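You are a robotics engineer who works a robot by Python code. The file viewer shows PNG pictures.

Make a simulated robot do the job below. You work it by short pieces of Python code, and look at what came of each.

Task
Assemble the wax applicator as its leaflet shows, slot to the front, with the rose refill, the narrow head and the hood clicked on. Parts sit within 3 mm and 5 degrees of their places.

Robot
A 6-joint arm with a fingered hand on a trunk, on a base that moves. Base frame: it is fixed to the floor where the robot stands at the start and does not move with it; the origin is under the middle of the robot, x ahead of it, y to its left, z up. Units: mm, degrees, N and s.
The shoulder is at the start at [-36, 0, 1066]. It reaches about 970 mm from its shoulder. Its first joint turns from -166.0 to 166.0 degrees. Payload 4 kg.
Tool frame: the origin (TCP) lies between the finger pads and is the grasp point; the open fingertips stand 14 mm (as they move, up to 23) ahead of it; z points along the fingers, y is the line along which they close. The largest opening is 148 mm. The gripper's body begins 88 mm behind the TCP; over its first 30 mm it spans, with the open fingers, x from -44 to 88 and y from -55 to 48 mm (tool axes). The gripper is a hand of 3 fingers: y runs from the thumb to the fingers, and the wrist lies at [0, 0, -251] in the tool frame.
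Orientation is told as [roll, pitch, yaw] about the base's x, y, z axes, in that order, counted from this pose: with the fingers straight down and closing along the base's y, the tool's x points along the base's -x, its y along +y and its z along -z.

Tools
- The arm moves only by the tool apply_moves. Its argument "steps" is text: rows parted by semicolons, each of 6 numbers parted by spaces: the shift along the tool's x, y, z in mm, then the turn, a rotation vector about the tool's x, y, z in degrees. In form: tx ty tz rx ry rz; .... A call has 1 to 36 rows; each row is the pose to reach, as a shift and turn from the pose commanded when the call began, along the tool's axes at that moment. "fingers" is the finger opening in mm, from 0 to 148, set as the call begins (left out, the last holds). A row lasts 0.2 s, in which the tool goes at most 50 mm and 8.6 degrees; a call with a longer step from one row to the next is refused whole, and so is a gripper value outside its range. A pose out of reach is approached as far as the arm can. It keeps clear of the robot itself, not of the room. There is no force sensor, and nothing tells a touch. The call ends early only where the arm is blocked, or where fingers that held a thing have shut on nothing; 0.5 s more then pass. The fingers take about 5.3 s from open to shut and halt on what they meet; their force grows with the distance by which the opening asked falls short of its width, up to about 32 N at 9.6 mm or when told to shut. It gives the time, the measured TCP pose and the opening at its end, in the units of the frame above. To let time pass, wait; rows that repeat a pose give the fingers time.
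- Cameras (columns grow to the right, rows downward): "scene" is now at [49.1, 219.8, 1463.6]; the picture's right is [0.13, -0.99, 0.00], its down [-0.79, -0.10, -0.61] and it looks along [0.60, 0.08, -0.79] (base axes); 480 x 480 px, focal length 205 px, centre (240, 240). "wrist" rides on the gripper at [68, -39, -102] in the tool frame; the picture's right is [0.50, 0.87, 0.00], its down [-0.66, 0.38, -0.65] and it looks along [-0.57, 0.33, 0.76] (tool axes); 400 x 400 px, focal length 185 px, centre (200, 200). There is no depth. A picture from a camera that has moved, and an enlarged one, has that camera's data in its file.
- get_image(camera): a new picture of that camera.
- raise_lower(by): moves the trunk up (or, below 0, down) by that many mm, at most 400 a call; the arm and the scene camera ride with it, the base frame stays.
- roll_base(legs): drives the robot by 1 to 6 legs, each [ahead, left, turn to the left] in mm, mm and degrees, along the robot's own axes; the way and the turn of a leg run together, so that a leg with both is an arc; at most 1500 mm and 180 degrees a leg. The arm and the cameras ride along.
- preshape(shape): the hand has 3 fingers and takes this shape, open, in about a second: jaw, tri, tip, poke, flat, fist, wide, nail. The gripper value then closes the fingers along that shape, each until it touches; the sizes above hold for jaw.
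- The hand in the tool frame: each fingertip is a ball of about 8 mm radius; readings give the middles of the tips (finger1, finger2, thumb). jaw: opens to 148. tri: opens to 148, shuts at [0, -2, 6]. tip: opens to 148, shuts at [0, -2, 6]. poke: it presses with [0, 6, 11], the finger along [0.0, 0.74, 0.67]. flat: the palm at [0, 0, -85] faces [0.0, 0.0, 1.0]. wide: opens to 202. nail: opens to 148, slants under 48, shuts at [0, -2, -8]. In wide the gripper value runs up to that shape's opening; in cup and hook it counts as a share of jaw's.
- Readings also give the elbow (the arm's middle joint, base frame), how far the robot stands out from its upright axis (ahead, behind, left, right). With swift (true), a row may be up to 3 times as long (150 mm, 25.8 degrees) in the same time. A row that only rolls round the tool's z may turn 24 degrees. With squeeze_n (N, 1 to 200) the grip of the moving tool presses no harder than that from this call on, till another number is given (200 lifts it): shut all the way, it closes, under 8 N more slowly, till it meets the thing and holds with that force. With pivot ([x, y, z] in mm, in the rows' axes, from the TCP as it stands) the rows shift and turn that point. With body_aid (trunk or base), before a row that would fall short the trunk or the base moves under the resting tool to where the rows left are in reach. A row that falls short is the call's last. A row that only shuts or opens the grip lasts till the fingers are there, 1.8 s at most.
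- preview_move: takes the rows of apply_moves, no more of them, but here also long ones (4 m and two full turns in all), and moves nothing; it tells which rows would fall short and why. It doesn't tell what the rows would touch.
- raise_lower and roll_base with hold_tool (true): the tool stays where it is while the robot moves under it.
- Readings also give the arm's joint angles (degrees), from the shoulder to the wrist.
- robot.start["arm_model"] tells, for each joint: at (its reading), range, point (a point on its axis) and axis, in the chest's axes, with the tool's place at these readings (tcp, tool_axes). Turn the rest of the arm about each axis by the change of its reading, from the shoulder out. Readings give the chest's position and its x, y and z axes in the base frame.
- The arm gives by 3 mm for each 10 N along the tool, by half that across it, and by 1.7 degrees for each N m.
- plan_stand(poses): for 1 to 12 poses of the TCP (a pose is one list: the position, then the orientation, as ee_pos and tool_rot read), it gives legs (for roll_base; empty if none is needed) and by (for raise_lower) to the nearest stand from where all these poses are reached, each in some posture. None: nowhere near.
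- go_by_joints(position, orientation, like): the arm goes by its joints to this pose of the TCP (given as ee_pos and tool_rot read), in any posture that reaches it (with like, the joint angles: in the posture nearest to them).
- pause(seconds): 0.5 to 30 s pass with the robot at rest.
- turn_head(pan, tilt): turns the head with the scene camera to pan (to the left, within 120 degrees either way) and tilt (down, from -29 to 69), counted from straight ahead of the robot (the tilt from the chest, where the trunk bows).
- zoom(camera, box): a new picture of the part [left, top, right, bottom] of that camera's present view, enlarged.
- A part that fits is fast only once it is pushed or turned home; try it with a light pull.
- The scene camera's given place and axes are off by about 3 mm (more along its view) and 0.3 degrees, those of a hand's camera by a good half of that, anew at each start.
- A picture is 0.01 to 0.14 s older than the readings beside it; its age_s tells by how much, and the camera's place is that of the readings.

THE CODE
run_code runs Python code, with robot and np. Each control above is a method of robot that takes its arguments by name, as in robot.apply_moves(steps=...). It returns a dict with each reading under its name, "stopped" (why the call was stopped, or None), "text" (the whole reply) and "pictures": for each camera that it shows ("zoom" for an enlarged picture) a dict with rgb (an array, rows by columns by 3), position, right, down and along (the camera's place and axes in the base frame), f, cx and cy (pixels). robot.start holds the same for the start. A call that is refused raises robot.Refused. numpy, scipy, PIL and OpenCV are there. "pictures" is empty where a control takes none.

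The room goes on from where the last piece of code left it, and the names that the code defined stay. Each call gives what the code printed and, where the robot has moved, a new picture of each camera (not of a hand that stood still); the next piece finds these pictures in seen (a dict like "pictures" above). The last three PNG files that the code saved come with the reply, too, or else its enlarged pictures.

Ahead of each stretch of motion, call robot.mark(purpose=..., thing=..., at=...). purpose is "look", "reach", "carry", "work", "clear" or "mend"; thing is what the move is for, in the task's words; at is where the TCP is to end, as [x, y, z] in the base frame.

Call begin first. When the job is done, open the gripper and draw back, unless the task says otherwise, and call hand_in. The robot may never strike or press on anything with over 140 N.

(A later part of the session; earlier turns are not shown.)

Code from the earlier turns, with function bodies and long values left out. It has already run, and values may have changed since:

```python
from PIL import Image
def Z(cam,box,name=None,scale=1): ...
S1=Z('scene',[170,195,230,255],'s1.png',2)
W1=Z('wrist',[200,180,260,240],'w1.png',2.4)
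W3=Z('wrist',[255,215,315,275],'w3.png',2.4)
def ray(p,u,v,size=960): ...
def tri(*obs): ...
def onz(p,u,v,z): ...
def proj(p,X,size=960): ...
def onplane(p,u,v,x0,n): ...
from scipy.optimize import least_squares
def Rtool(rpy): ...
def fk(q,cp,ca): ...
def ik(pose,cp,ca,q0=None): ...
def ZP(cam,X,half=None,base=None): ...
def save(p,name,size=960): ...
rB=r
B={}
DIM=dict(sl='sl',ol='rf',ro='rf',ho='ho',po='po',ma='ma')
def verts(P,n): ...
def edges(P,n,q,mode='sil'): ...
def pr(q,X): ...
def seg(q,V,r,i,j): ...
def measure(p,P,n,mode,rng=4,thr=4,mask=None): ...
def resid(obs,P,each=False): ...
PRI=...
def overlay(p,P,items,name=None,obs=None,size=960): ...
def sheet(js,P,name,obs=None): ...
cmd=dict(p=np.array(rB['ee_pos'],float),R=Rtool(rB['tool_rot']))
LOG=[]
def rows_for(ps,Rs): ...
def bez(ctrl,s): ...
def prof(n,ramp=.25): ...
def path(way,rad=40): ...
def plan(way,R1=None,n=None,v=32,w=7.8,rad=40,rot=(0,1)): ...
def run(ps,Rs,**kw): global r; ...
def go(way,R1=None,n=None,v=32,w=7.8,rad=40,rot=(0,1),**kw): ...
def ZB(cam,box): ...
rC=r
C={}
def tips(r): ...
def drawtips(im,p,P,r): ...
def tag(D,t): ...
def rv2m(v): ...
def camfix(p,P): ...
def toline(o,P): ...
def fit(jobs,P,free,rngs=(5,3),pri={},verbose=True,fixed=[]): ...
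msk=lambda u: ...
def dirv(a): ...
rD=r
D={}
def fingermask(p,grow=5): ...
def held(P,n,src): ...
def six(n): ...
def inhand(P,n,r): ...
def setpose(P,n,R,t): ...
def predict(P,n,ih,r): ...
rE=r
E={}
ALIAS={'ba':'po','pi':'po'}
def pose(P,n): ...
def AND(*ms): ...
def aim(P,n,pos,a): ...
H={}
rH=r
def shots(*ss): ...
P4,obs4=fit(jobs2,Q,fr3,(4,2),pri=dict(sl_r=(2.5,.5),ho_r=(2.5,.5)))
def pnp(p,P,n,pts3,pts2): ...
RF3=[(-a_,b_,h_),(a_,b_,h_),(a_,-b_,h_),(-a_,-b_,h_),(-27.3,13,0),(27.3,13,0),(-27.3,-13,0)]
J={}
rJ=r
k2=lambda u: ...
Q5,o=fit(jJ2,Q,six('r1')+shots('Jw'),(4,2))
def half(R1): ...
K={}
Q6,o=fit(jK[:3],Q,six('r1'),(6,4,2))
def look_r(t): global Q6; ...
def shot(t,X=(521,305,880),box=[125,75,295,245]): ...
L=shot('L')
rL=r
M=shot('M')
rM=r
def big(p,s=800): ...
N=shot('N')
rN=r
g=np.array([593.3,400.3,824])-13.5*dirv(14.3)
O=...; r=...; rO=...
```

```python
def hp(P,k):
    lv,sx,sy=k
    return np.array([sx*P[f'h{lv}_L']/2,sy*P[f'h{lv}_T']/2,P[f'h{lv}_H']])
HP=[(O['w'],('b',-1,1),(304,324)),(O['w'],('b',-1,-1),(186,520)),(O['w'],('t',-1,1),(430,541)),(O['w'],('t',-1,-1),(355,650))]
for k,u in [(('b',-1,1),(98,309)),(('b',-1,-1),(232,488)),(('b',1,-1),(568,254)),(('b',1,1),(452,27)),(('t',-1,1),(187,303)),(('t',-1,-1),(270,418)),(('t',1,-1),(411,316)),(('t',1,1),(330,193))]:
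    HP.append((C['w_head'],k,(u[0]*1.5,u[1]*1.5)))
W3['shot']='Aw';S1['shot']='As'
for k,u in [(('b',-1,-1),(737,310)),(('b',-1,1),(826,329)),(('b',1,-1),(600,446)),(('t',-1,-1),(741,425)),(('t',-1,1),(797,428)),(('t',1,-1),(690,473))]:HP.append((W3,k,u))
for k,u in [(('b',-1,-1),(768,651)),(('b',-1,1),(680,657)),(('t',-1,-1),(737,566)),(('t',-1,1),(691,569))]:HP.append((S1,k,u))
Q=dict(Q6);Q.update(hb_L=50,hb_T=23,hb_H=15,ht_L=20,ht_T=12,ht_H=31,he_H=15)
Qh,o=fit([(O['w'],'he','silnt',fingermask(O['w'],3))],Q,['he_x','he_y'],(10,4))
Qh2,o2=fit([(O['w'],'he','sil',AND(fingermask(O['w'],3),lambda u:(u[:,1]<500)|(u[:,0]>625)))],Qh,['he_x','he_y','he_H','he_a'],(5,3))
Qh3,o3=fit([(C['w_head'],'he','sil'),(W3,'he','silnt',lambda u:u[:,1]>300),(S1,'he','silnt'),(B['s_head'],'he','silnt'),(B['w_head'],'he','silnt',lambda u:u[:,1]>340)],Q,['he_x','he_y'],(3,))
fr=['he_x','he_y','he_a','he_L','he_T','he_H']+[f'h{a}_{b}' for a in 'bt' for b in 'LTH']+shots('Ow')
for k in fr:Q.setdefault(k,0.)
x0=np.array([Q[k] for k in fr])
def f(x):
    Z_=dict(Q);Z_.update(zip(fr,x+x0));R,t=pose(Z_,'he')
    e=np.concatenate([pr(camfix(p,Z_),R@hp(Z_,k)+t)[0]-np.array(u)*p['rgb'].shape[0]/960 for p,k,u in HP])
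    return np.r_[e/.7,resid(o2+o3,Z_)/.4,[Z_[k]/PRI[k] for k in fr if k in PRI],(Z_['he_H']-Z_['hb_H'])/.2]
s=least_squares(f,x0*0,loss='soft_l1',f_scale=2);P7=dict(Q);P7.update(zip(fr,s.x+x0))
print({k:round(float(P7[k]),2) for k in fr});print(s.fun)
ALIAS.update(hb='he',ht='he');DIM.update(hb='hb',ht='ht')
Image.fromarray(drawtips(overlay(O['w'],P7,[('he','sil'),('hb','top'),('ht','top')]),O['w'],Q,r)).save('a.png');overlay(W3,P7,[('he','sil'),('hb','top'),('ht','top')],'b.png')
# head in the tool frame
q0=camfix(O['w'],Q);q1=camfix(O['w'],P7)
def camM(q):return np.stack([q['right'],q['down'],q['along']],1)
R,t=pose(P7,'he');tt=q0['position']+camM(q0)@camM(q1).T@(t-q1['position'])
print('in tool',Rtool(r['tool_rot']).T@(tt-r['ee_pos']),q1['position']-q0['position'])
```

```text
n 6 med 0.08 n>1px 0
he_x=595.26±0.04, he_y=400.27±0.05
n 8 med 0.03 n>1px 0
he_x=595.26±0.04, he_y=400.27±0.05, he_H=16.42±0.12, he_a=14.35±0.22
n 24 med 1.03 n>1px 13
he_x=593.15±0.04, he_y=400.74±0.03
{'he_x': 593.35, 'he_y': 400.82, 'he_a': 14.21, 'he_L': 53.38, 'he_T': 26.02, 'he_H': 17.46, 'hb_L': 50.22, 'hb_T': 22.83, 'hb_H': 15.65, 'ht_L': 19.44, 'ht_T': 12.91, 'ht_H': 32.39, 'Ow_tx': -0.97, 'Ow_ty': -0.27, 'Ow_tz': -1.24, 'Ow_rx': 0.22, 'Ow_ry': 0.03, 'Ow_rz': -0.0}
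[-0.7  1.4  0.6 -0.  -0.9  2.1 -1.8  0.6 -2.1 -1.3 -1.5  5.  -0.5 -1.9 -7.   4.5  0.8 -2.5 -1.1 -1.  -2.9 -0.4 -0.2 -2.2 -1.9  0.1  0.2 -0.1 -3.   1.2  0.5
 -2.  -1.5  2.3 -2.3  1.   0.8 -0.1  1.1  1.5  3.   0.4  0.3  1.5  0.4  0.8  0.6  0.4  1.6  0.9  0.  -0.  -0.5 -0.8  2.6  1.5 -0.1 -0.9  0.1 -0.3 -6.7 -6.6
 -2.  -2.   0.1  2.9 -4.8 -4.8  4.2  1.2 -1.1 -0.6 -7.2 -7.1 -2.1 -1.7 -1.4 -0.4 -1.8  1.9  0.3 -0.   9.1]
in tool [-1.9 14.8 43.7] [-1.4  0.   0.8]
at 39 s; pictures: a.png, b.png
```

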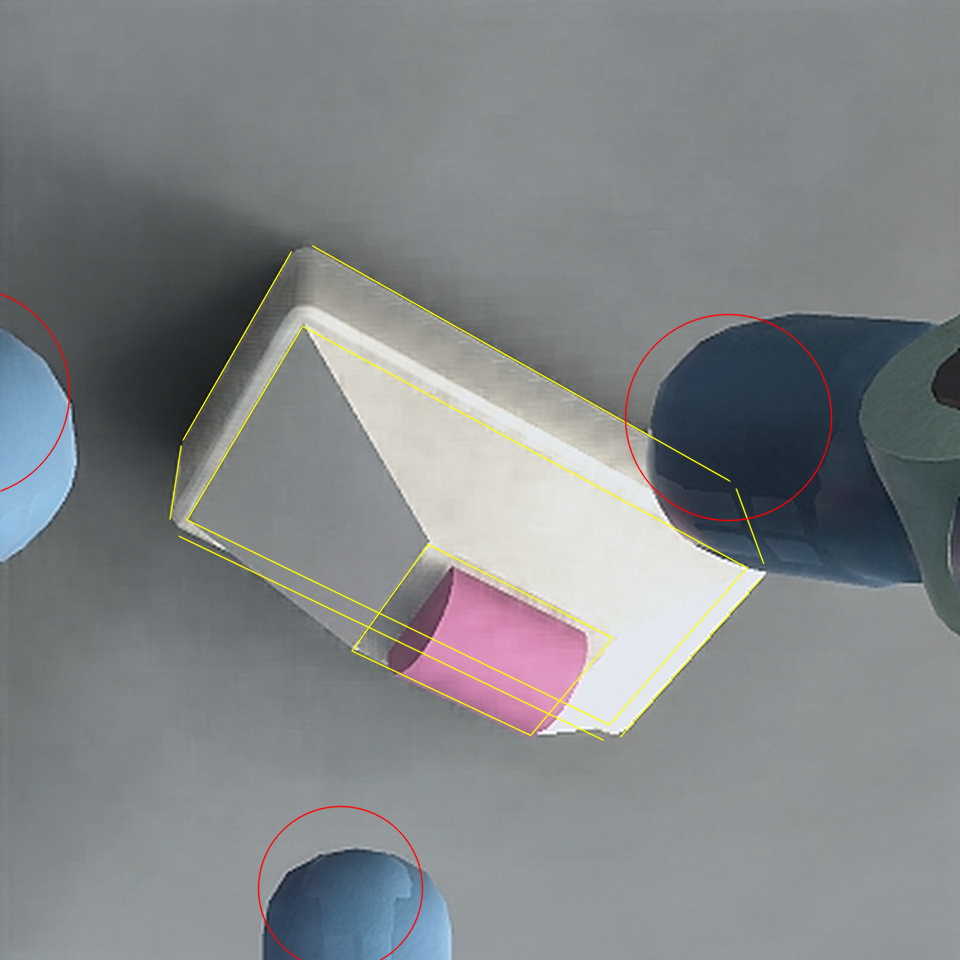

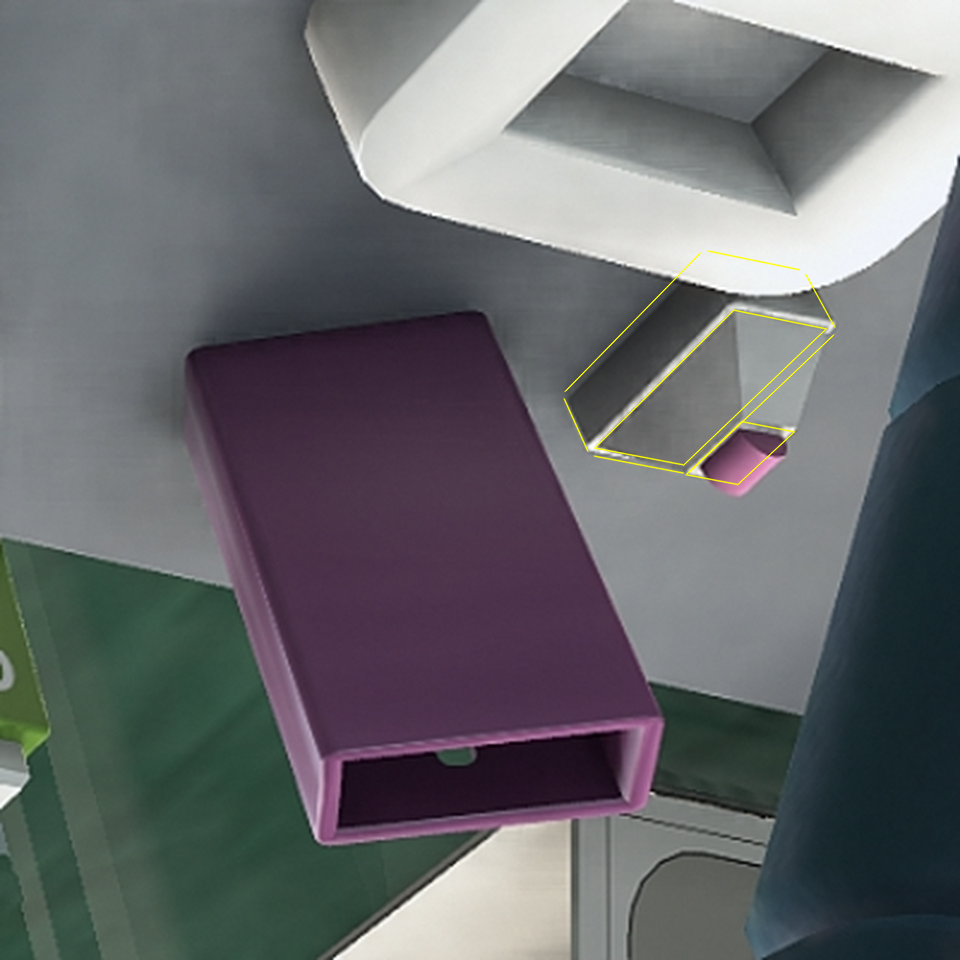

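```python
for nm,p,rr in [('A',W1,robot.start),('B',B['w_base'],rB),('C',C['w_sleeve'],rC),('D',D['w'],rD),('E',E['w'],rE),('H',H['w'],rH),('J',J['w'],rJ),('L',L['w'],rL),('M',M['w'],rM),('N',N['w'],rN),('O',O['w'],rO)]:
    Rt=Rtool(rr['tool_rot']);l=[x for x in LOG if x[2]['clock']==rr['clock']]
    pf,Rf=fk(rr['joint angles'],rr['chest position'],rr['chest axes'])
    print(nm,Rt.T@(p['position']-rr['ee_pos']),'fk',Rt.T@(p['position']-pf),'cmd',l[0][1].T@(p['position']-l[0][0]) if l else None,(Rt.T@p['along']).round(4).tolist())
```

```text
A [  67.9  -38.7 -103.2] fk [  68.3  -39.4 -103.4] cmd None [-0.5663, 0.3269, 0.7566]
B [  66.5  -38.4 -102.9] fk [  67.1  -36.6 -103.1] cmd None [-0.5658, 0.3254, 0.7576]
C [  67.2  -39.8 -103.9] fk [  68.4  -39.9 -104.8] cmd [  66.6  -38.3 -105.4] [-0.5659, 0.3268, 0.7568]
D [  66.9  -38.8 -105. ] fk [  68.3  -39.2 -104. ] cmd [  67.3  -40.3 -103. ] [-0.5652, 0.3258, 0.7578]
E [  68.1  -39.1 -103.6] fk [  67.3  -39.  -103.1] cmd [  66.8  -39.4 -101.6] [-0.5648, 0.3264, 0.7579]
H [  68.9  -38.8 -102.5] fk [  69.3  -37.6 -103.7] cmd [  70.7  -37.8 -102.4] [-0.5686, 0.3256, 0.7555]
J [  67.4  -37.1 -103.8] fk [  66.7  -37.3 -104. ] cmd [  67.7  -37.4 -102.6] [-0.5664, 0.3255, 0.7571]
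L [  68.1  -38.9 -101.5] fk [  66.9  -38.6 -102.2] cmd [  67.6  -37.9 -100.8] [-0.5664, 0.3275, 0.7564]
M [  69.1  -37.5 -101.2] fk [  67.8  -37.2 -102. ] cmd [  68.4  -37.2 -102.1] [-0.5648, 0.3286, 0.757]
N [  67.2  -38.4 -102.5] fk [  66.9  -36.9 -103.4] cmd [  67.5  -36.2 -105.5] [-0.5662, 0.3301, 0.7552]
O [  67.7  -37.8 -103.3] fk [  68.4  -37.8 -104. ] cmd [  69.1  -38.  -102.4] [-0.5655, 0.3268, 0.7573]
at 39 s; pictures: none, as the robot has not moved
```

```python
CT=np.array([67.7,-38.5,-103.0]);al=np.array([-0.5662,0.3269,0.7567]);ri=np.array([.5,.866,0]);al/=np.linalg.norm(al);ri-=al*(ri@al);ri/=np.linalg.norm(ri);MT=np.stack([ri,np.cross(al,ri),al],1)
def intool(p,P,n):
    q=camfix(p,P);R,t=pose(P,n);Mq=camM(q)
    Mt=MT@rv2m([P['w_rx'],P['w_ry'],P['w_rz']]);ct=CT+MT@[P['w_tx'],P['w_ty'],P['w_tz']]+[0,0,1.9]
    return Mt@Mq.T@R,ct+Mt@Mq.T@(t-q['position'])
for p,PP,n in [(E['w'],P4,'s1'),(J['w'],Q5,'r1'),(K['w'],Q6,'r1'),(O['w'],P7,'he'),(O['w'],Qh2,'he')]:
    R,t=intool(p,PP,n);print(n,t,t+R[:,2]*(5.5-t[2])/R[2,2],np.degrees(np.arctan2(R[1,0],R[0,0])).round(1))
```

```text
s1 [  0.8  10.8 100.1] [ 0.1 12.4  5.5] 90.3
r1 [  1.   10.6 111.3] [-0.5 16.8  5.5] 90.5
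r1 [  1.4   9.8 111.1] [-0.1 16.8  5.5] 90.6
he [-2.1 14.2 45.8] [-1.9 14.2  5.5] 90.2
he [-2.1 14.3 45.4] [-2.1 14.5  5.5] 90.1
at 39 s; pictures: none, as the robot has not moved
```

```python
g=cmd['p']+cmd['R']@[-1.5,0.3,30.5]
robot.mark(purpose='reach',thing='narrow head',at=g.tolist())
r=go([g],[-0.15,0,-75.8],v=11)
r=run([cmd['p']],[cmd['R']],fingers=0,squeeze_n=12)
U={}
U['w']=ZB('wrist',[165,130,285,250]);U['s']=ZP('scene',np.array([585,398,800]));tag(U,'U');rU=r
overlay(U['w'],P7,[('he','sil'),('hb','top'),('ht','top')],'a.png');save(U['s'],'b.png')
```

```text
4 rows; stopped None t 40.3 cmd [580.88, 395.59, 793.5] [-0.15, 0.0, -75.8] 
  meas [579.2, 399.2, 794.4] [0.2, 0.0, -75.6] open 52.0 [[28.7, 17.2, 6.0], [-30.1, 16.6, 6.1], [1.2, -34.5, 6.0]] q [-25.0, 42.4, 0.0, 85.5, -6.0, 43.1, 14.8]
1 rows; stopped None t 42.0 cmd [580.88, 395.59, 793.5] [-0.15, 0.0, -75.8] 
  meas [579.1, 399.3, 794.4] [0.2, 0.0, -75.6] open 23.8 [[17.6, 9.8, 5.8], [-18.3, 11.4, 5.5], [0.2, -14.9, 5.1]] q [-25.0, 42.4, 0.0, 85.5, -6.0, 43.1, 14.8]
at 42 s; pictures: scene, wrist, a.png, b.png
```

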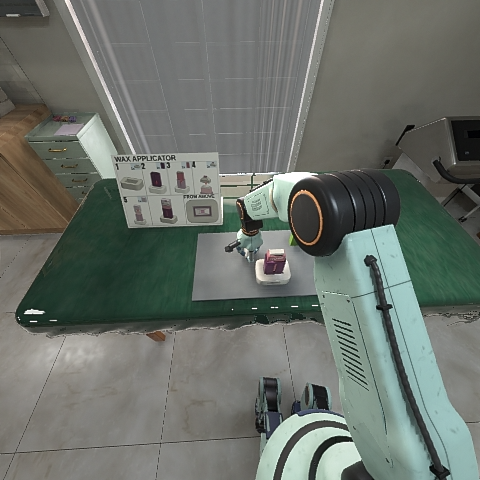

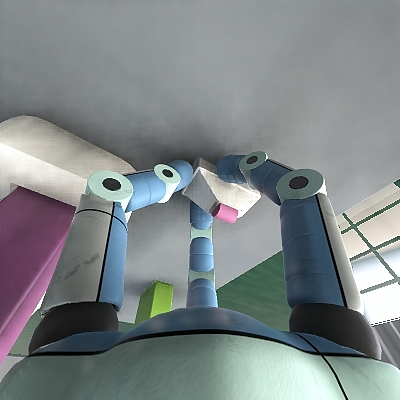

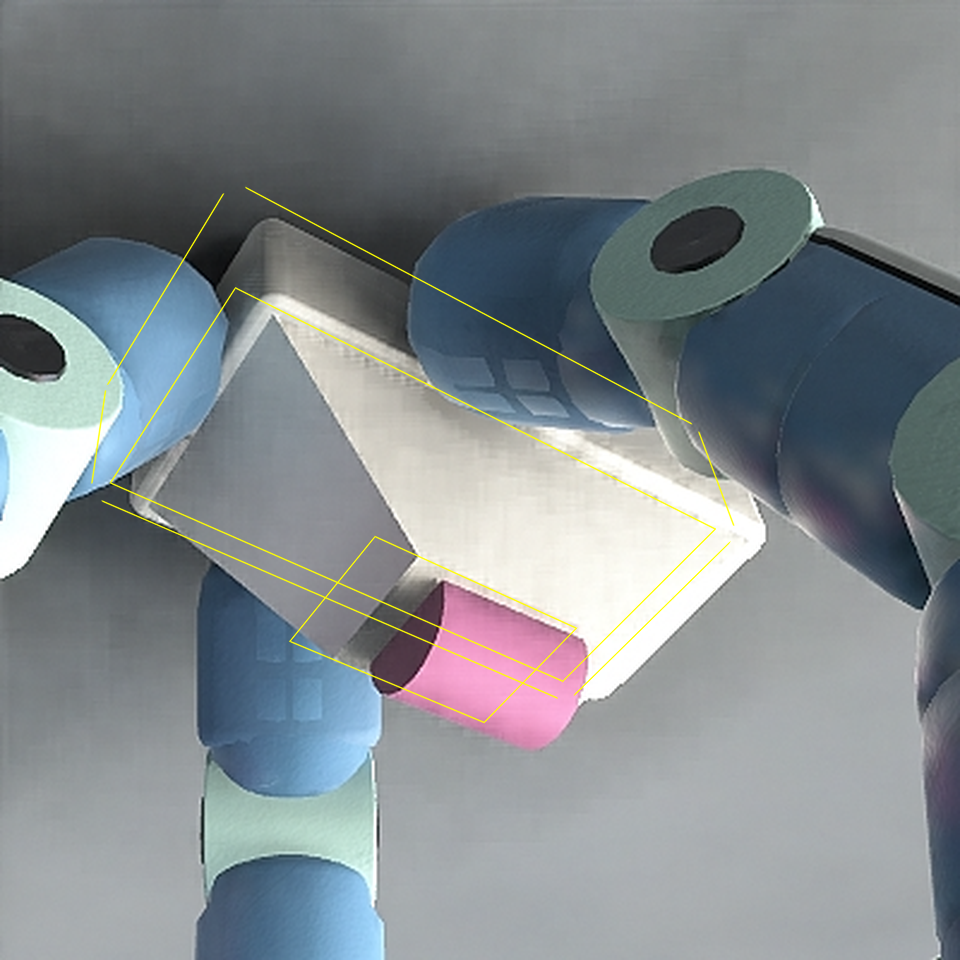

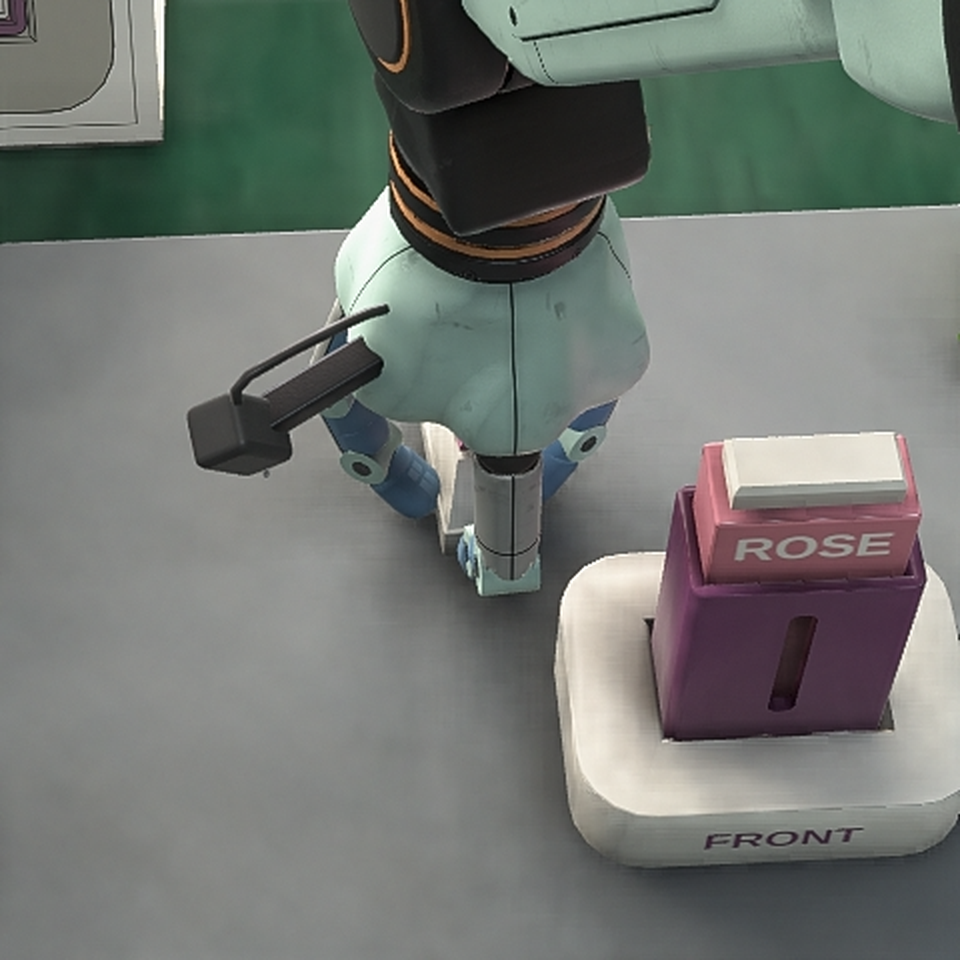

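```python
P7['he_H']=16.2
Q=held(P7,'h1','he');ALIAS.update(b1='h1',t1='h1',n2='r2');DIM.update(b1='hb',t1='ht',n2='nk')
HK=[('b',-1,1),('b',-1,-1),('t',-1,1),('t',-1,-1)]
Q=pnp(U['w'],Q,'h1',[hp(Q,k) for k in HK]+[(26.2,12.5,15.5)],[(273,313),(150,513),(417,556),(335,660),(766,538)])
jU=[(U['w'],'h1','sil',AND(fingermask(U['w'],3),lambda u:(u[:,1]<510)|(u[:,0]>610)))]
ih=inhand(Q,'h1',r);R,t=intool(U['w'],Q,'h1');print(t,R.round(3).tolist())
Q=held(Q,'r2','r1');Q.update(r2_x=519,r2_y=306,r2_z=804.7,r2_rx=0,r2_ry=0,r2_a=100.5)
Qn=pnp(N['w'],Q,'r2',RF3[:4],[(440,653),(741,779),(663,850),(373,738)]);R_,t_=pose(Qn,'r2');print('neck top (wrist N)',R_@[0,0,Q['nk_H']]+t_)
Q,o=fit([(O['s2'],'n2','top'),(U['s'],'n2','top')],Q,['r2_x','r2_y','r2_a'],(3,2))
Q8=Q
overlay(U['w'],Q,[('h1','sil'),('b1','top'),('t1','top')],'a.png');overlay(O['s2'],Q,[('n2','top')],'b.png',o)
```

```text
pnp [597.65, 401.09, 780.18, 15.48, -1.79, -0.81] 1.7860374718093226
[-1.3 18.1 15.3] [[0.019, 0.999, 0.035], [1.0, -0.019, -0.002], [-0.001, 0.035, -0.999]]
pnp [517.97, 310.69, 802.06, 101.37, 0.91, 1.07] 1.0463751476385141
neck top (wrist N) [520.3 308.7 927.7]
n 14 med 0.11 n>1px 0
r2_x=518.38±0.07, r2_y=306.71±0.07, r2_a=100.57±0.33
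at 42 s; pictures: a.png, b.png
```

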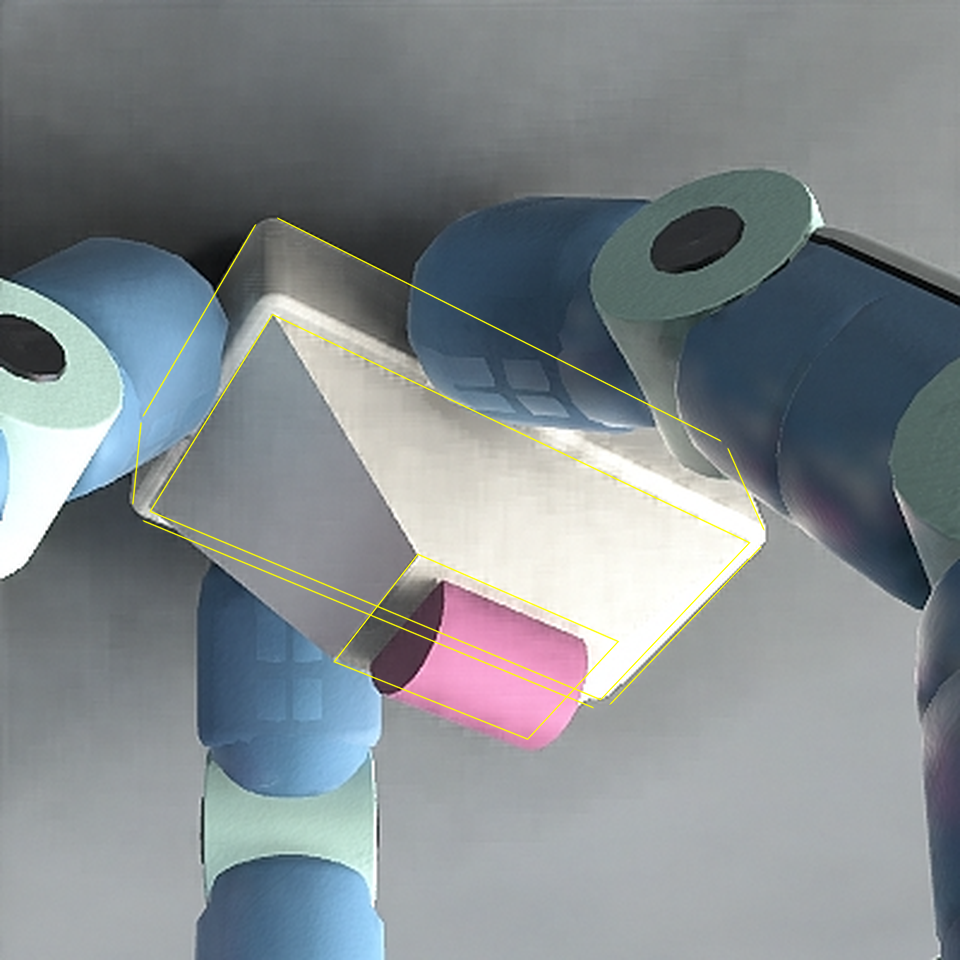

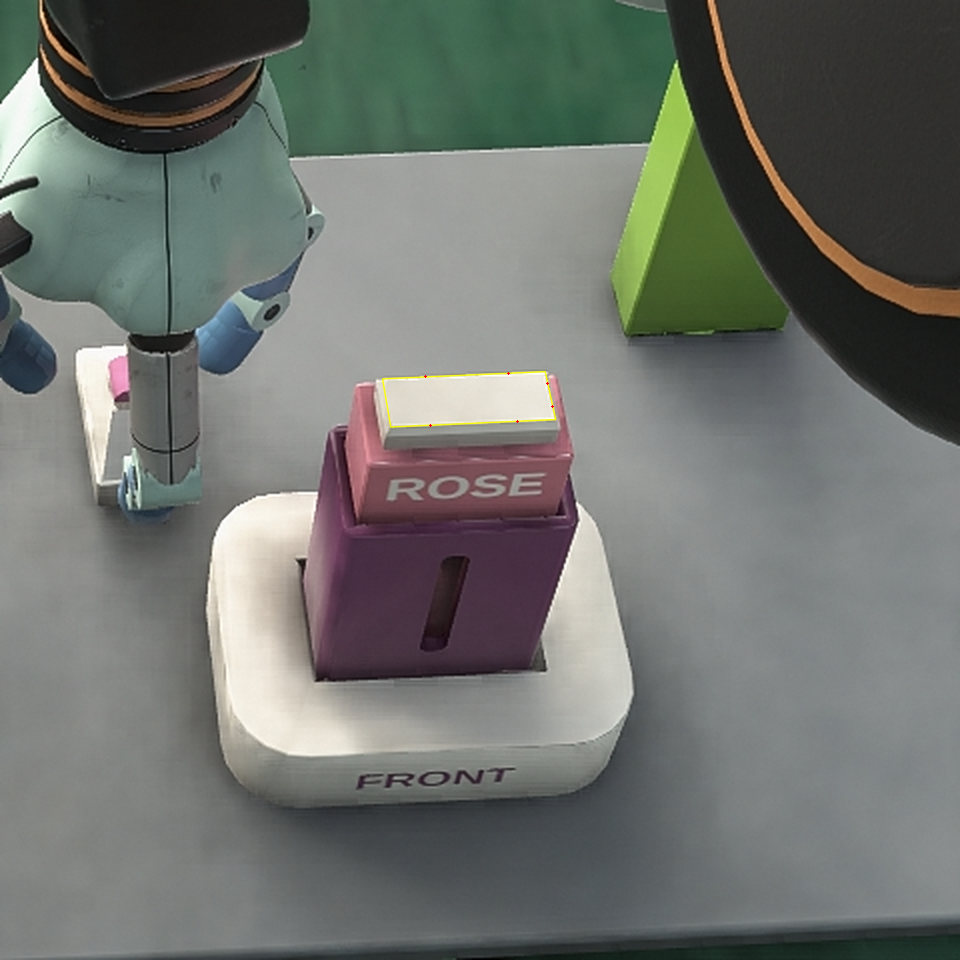

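```python
Qa=dict(Q8);Qa.update(h1_rx=-0.8,h1_ry=-0.3)
p1,R1=aim(Qa,'h1',[519.5,307,942],100.5)
p1=p1+0.7*(np.array(r['ee_pos'])-cmd['p']);print(p1)
robot.mark(purpose='carry',thing='narrow head',at=[p1[0],p1[1],933])
p0=cmd['p'].copy()
r=go([[p0[0],p0[1]+1,p1[2]+18],p1+[0,0,18],p1],R1,rad=50,rot=(.25,.95))
V={}
V['w']=ZB('wrist',[155,110,285,240]);V['s']=ZP('scene',np.array([519,305,930]));V['s2']=ZP('scene',np.array([519,305,935]),half=20);tag(V,'V');rV=r
Q=predict(Q8,'h1',ih,r)
overlay(V['w'],Q,[('b1','top'),('t1','top'),('n2','top')],'a.png');save(V['w'],'b.png');overlay(V['s2'],Q,[('h1','sil'),('t1','top'),('n2','top')],'c.png')
```

```text
[520.4 287.3 956. ]
20 rows; stopped None t 46.3 cmd [520.41, 287.3, 956.02] [-0.24, 0.85, 9.22] 
  meas [519.0, 288.2, 955.6] [-0.1, 0.7, 9.3] open 23.7 [[17.5, 10.9, 5.2], [-18.3, 11.4, 5.5], [0.2, -14.9, 5.1]] q [-17.2, 15.5, 0.0, 103.1, -3.6, 52.7, -80.0]
at 46 s; pictures: scene, wrist, a.png, b.png, c.png
```

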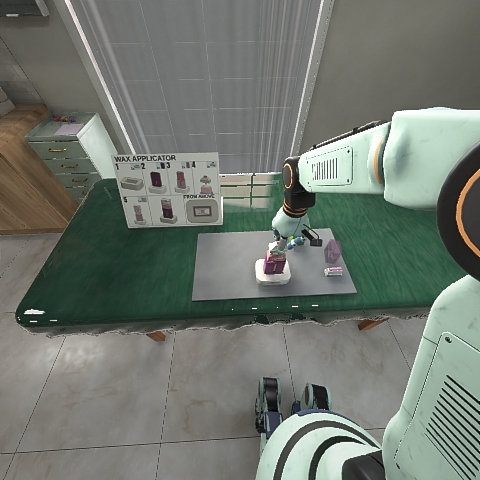

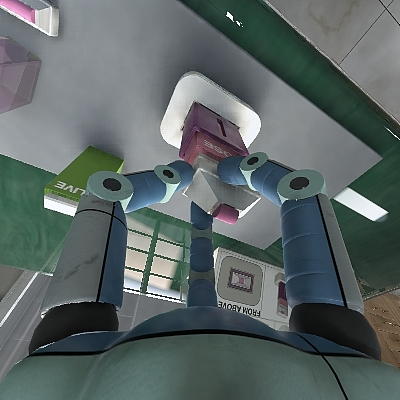

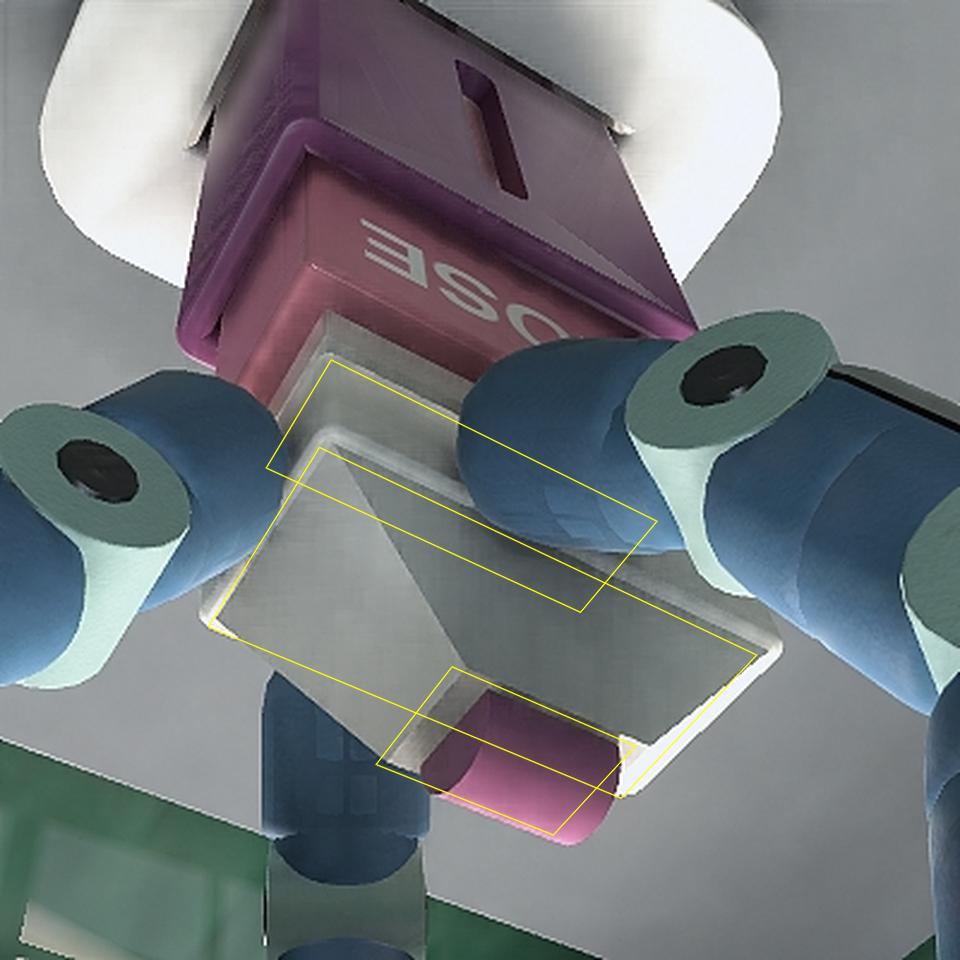

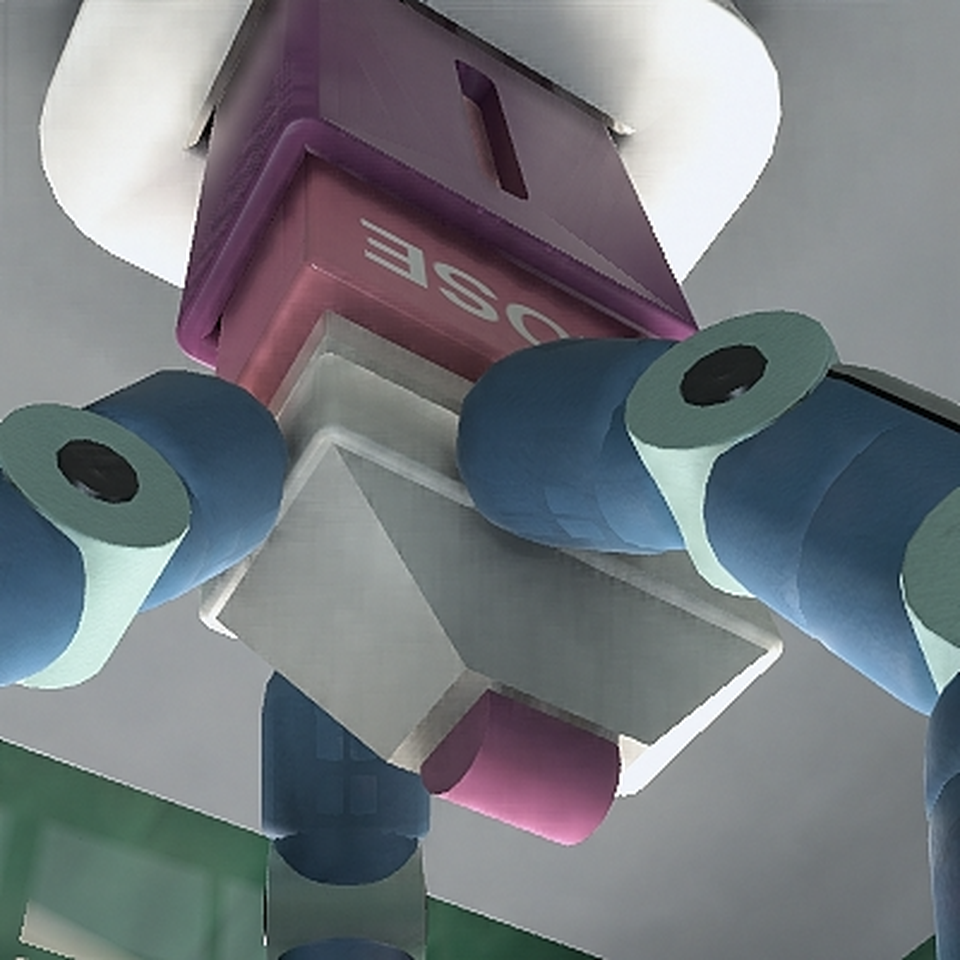

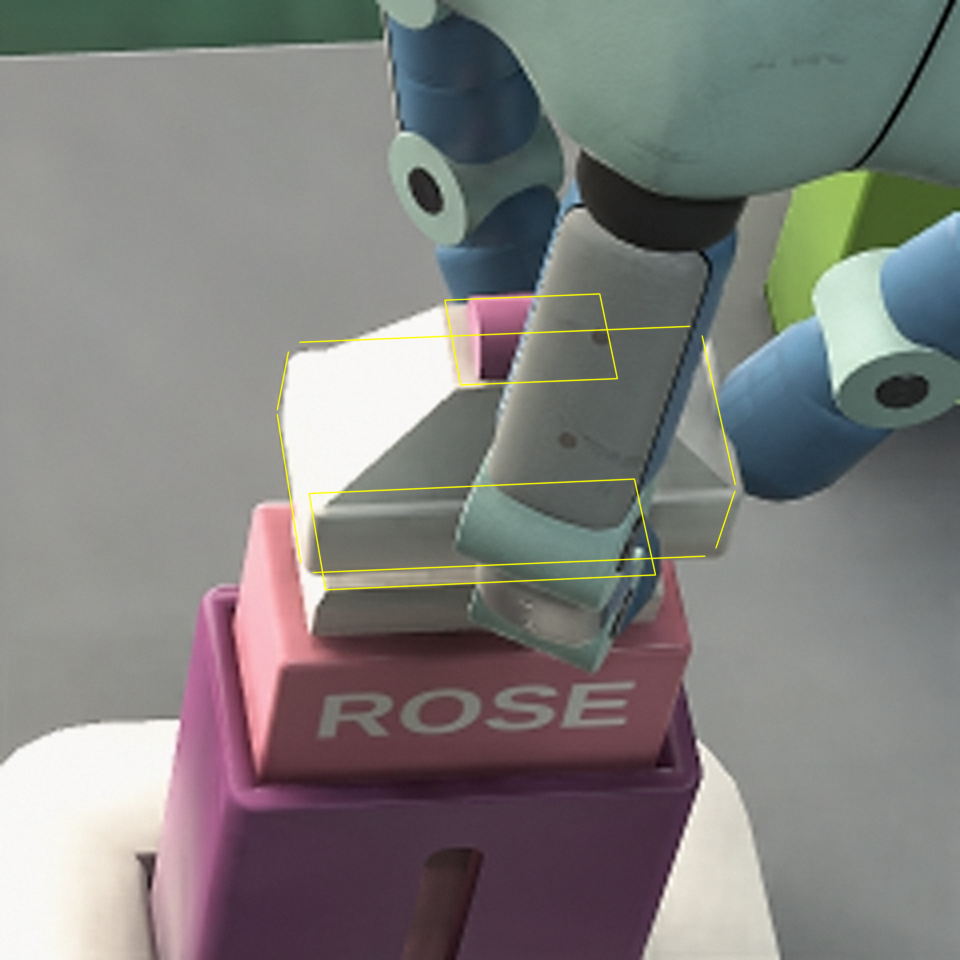

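```python
# refill-local features from the earlier in-hand view
q=camfix(J['w'],Q5);R,t=pose(Q5,'r1')
RFF=[R.T@(onplane(q,*u,t+R[:,1]*d,R[:,1])-t) for u,d in [((421,598),9.0),((408,551),12.6),((452,477),13.05),((526,563),13.05),((462,525),13.05)]]
print(np.array(RFF))
def joint(P,fr,pts,obs,pri={}):
    Q=dict(P)
    for k in fr:Q.setdefault(k,0.)
    x0=np.array([Q[k] for k in fr])
    def f(x):
        Z_=dict(Q);Z_.update(zip(fr,x+x0));e=[]
        for p,n,X,u in pts:
            R,t=pose(Z_,n);e+=list((pr(camfix(p,Z_),R@X+t)[0]*960/p['rgb'].shape[0]-u)/2)
        return np.r_[e,resid(obs,Z_)/.5 if obs else [],[Z_[k]/PRI[k] for k in fr if k in PRI],[(Z_[k]-m)/s for k,(m,s) in pri.items()]]
    s=least_squares(f,x0*0,loss='soft_l1',f_scale=1.5);Q.update(zip(fr,s.x+x0))
    print({k:round(float(Q[k]),2) for k in fr});print(s.fun);return Q
pts=[(V['w'],'r2',X,u) for X,u in zip(RFF,[(329,311),(314,265),(360,218),(424,287),(366,258)])]
pts+=[(V['w'],'h1',hp(Q,k),u) for k,u in [(('b',-1,1),(331,443)),(('b',-1,-1),(217,620)),(('t',-1,1),(466,668)),(('t',-1,-1),(389,761)),(('b',1,1),(768,650)),(('t',1,1),(648,744))]]
pts+=[(V['s2'],'h1',hp(Q,k),u) for k,u in [(('b',1,1),(327,502)),(('t',1,1),(456,389)),(('t',1,-1),(442,306))]]
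_,on=fit([(O['s2'],'n2','top'),(U['s'],'n2','top')],Q,['r2_x','r2_y','r2_a'],(2,),verbose=False)
fr=six('h1')+['r2_x','r2_y','r2_z','r2_a']+shots('Vw')
Q9=joint(Q,fr,pts,on)
_,oh=fit([(V['w'],'h1','sil',AND(fingermask(V['w'],3),lambda u:(u[:,1]<615)|(u[:,0]>640))),(V['s'],'h1','silnt',fingermask(V['s'],2))],Q9,['h1_x'],(2,),verbose=False)
Q9=joint(Q9,fr,pts,on+oh)
overlay(V['w'],Q9,[('h1','sil'),('b1','top'),('t1','top'),('r2','top')],'a.png',oh);overlay(V['s2'],Q9,[('h1','sil'),('t1','top'),('r2','top')],'c.png')
```

```text
[[-22.6   9.  116.8]
 [-26.2  12.6 115.8]
 [-20.   13.1  97.7]
 [-11.6  13.1 108.2]
 [-19.5  13.1 106.8]]
{'h1_x': 517.35, 'h1_y': 306.25, 'h1_z': 941.32, 'h1_a': 99.91, 'h1_rx': -1.14, 'h1_ry': -0.03, 'r2_x': 519.07, 'r2_y': 306.6, 'r2_z': 803.75, 'r2_a': 100.88, 'Vw_tx': -0.33, 'Vw_ty': -0.03, 'Vw_tz': -0.01, 'Vw_rx': 0.0, 'Vw_ry': -0.03, 'Vw_rz': 0.03}
[-1.3 -0.9 -0.3 -0.6  0.4  1.6  0.7  1.4  0.2 -1.8  0.7  0.1  0.3  0.2  0.  -0.5 -0.5  0.7 -0.5 -0.3 -0.1  0.3 -0.8  1.5  0.8 -0.2  0.2 -0.4  0.2  0.  -0.1
  0.3 -0.6 -0.   0.1  0.1 -0.   0.3 -0.5  0.2 -0.5 -0.5 -0.5 -0.  -0.   0.  -0.2  0.2]
{'h1_x': 517.73, 'h1_y': 306.36, 'h1_z': 941.69, 'h1_a': 99.81, 'h1_rx': -0.96, 'h1_ry': -1.07, 'r2_x': 518.82, 'r2_y': 306.69, 'r2_z': 804.15, 'r2_a': 101.07, 'Vw_tx': -0.15, 'Vw_ty': 0.11, 'Vw_tz': 0.16, 'Vw_rx': 0.01, 'Vw_ry': -0.03, 'Vw_rz': 0.02}
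[-1.4 -1.2 -0.5 -0.9  0.4  1.1  0.9  1.   0.2 -2.3 -0.2  0.1 -0.8  1.6  0.2 -1.1 -0.6  1.2 -1.1  0.2  0.3  0.1 -1.1  0.7  0.9 -0.2  0.5 -1.   0.1  0.  -0.4
  0.2 -0.8 -0.   0.   0.1 -0.3  0.2 -0.7  0.2 -0.7 -0.7 -1.  -0.7  0.4  0.3 -0.6  1.9  1.1  1.1  1.5 -0.6 -0.2  0.2  0.2  0.1 -0.2  0.2]
at 46 s; pictures: a.png, c.png
```

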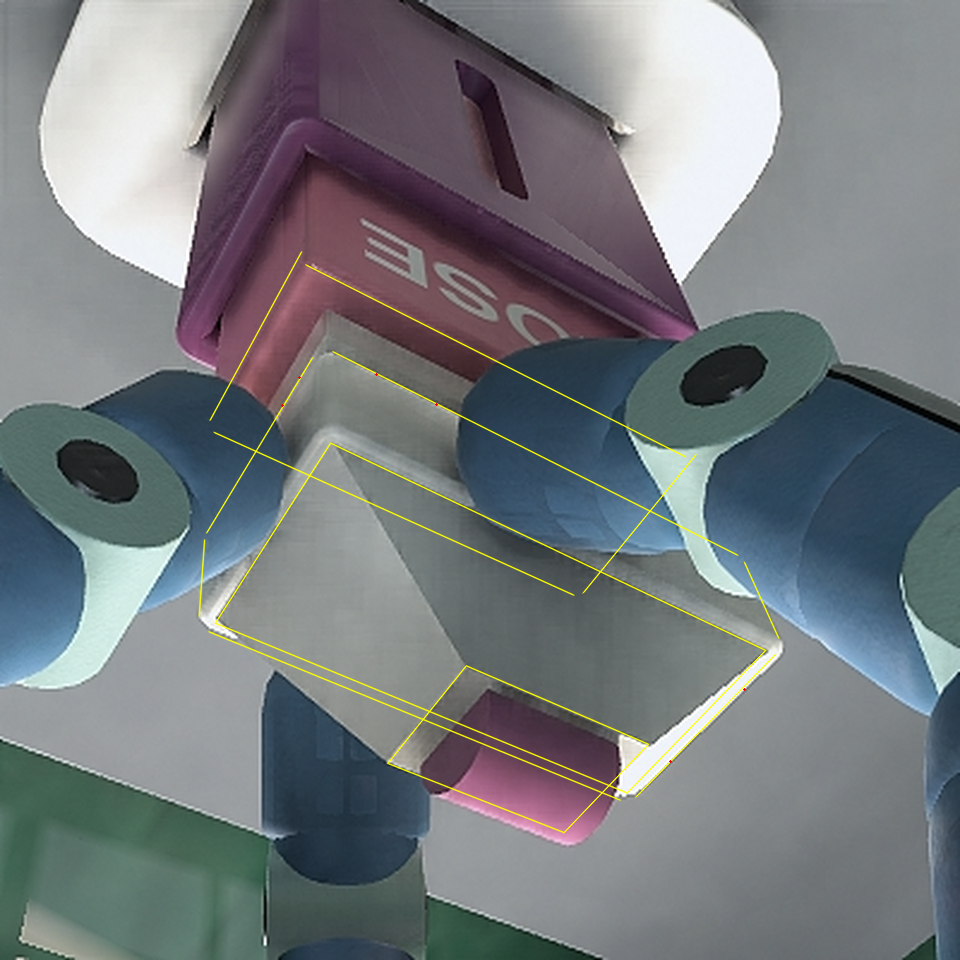

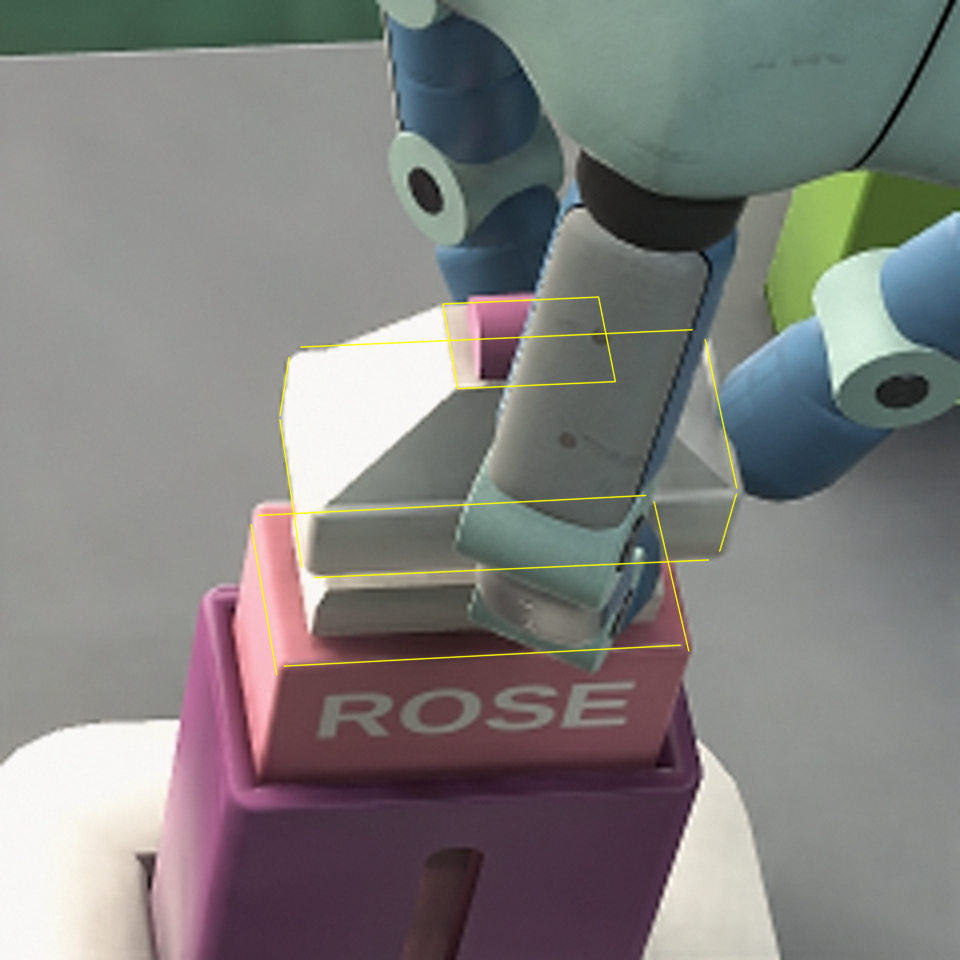

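```python
Qa=dict(Q9);Qa.update(h1_ry=-.6)
p1,R1=aim(Qa,'h1',[519.0,306.65,932],100.7);print(p1)
ih=inhand(Q9,'h1',r)
robot.mark(purpose='carry',thing='narrow head',at=(p1-[0,0,12]).tolist())
r=run([cmd['p']*.65+p1*.35,cmd['p']*.2+p1*.8]+[p1-[0,0,d] for d in (1,4,7,10,12)],[half(R1)]+[R1]*6)
def look_h(t):
    X={'w':ZB('wrist',[155,110,285,240]),'s':ZB('scene',[256,234,296,274])};tag(X,t);return X
X1=look_h('X');rX=r
Qe=dict(Q9);Qe.update(h1_x=519,h1_y=306.65,h1_z=920,h1_a=100.7,h1_rx=0,h1_ry=0)
save(X1['w'],'a.png');overlay(X1['s'],Qe,[('h1','sil'),('t1','top')],'b.png');print(X1['s']['position'])
```

```text
[522.1 287.4 946. ]
7 rows; stopped None t 48.2 cmd [522.12, 287.38, 934.02] [0.79, 1.29, 10.13] 
  meas [521.9, 287.7, 935.1] [0.8, 1.2, 10.0] open 25.0 [[18.3, 10.1, 5.1], [-17.8, 10.8, 5.1], [0.2, -14.9, 5.1]] q [-16.5, 17.7, 0.0, 103.4, -2.3, 50.4, -82.2]
[ 138.   372.2 1463.7]
at 48 s; pictures: scene, wrist, a.png, b.png
```

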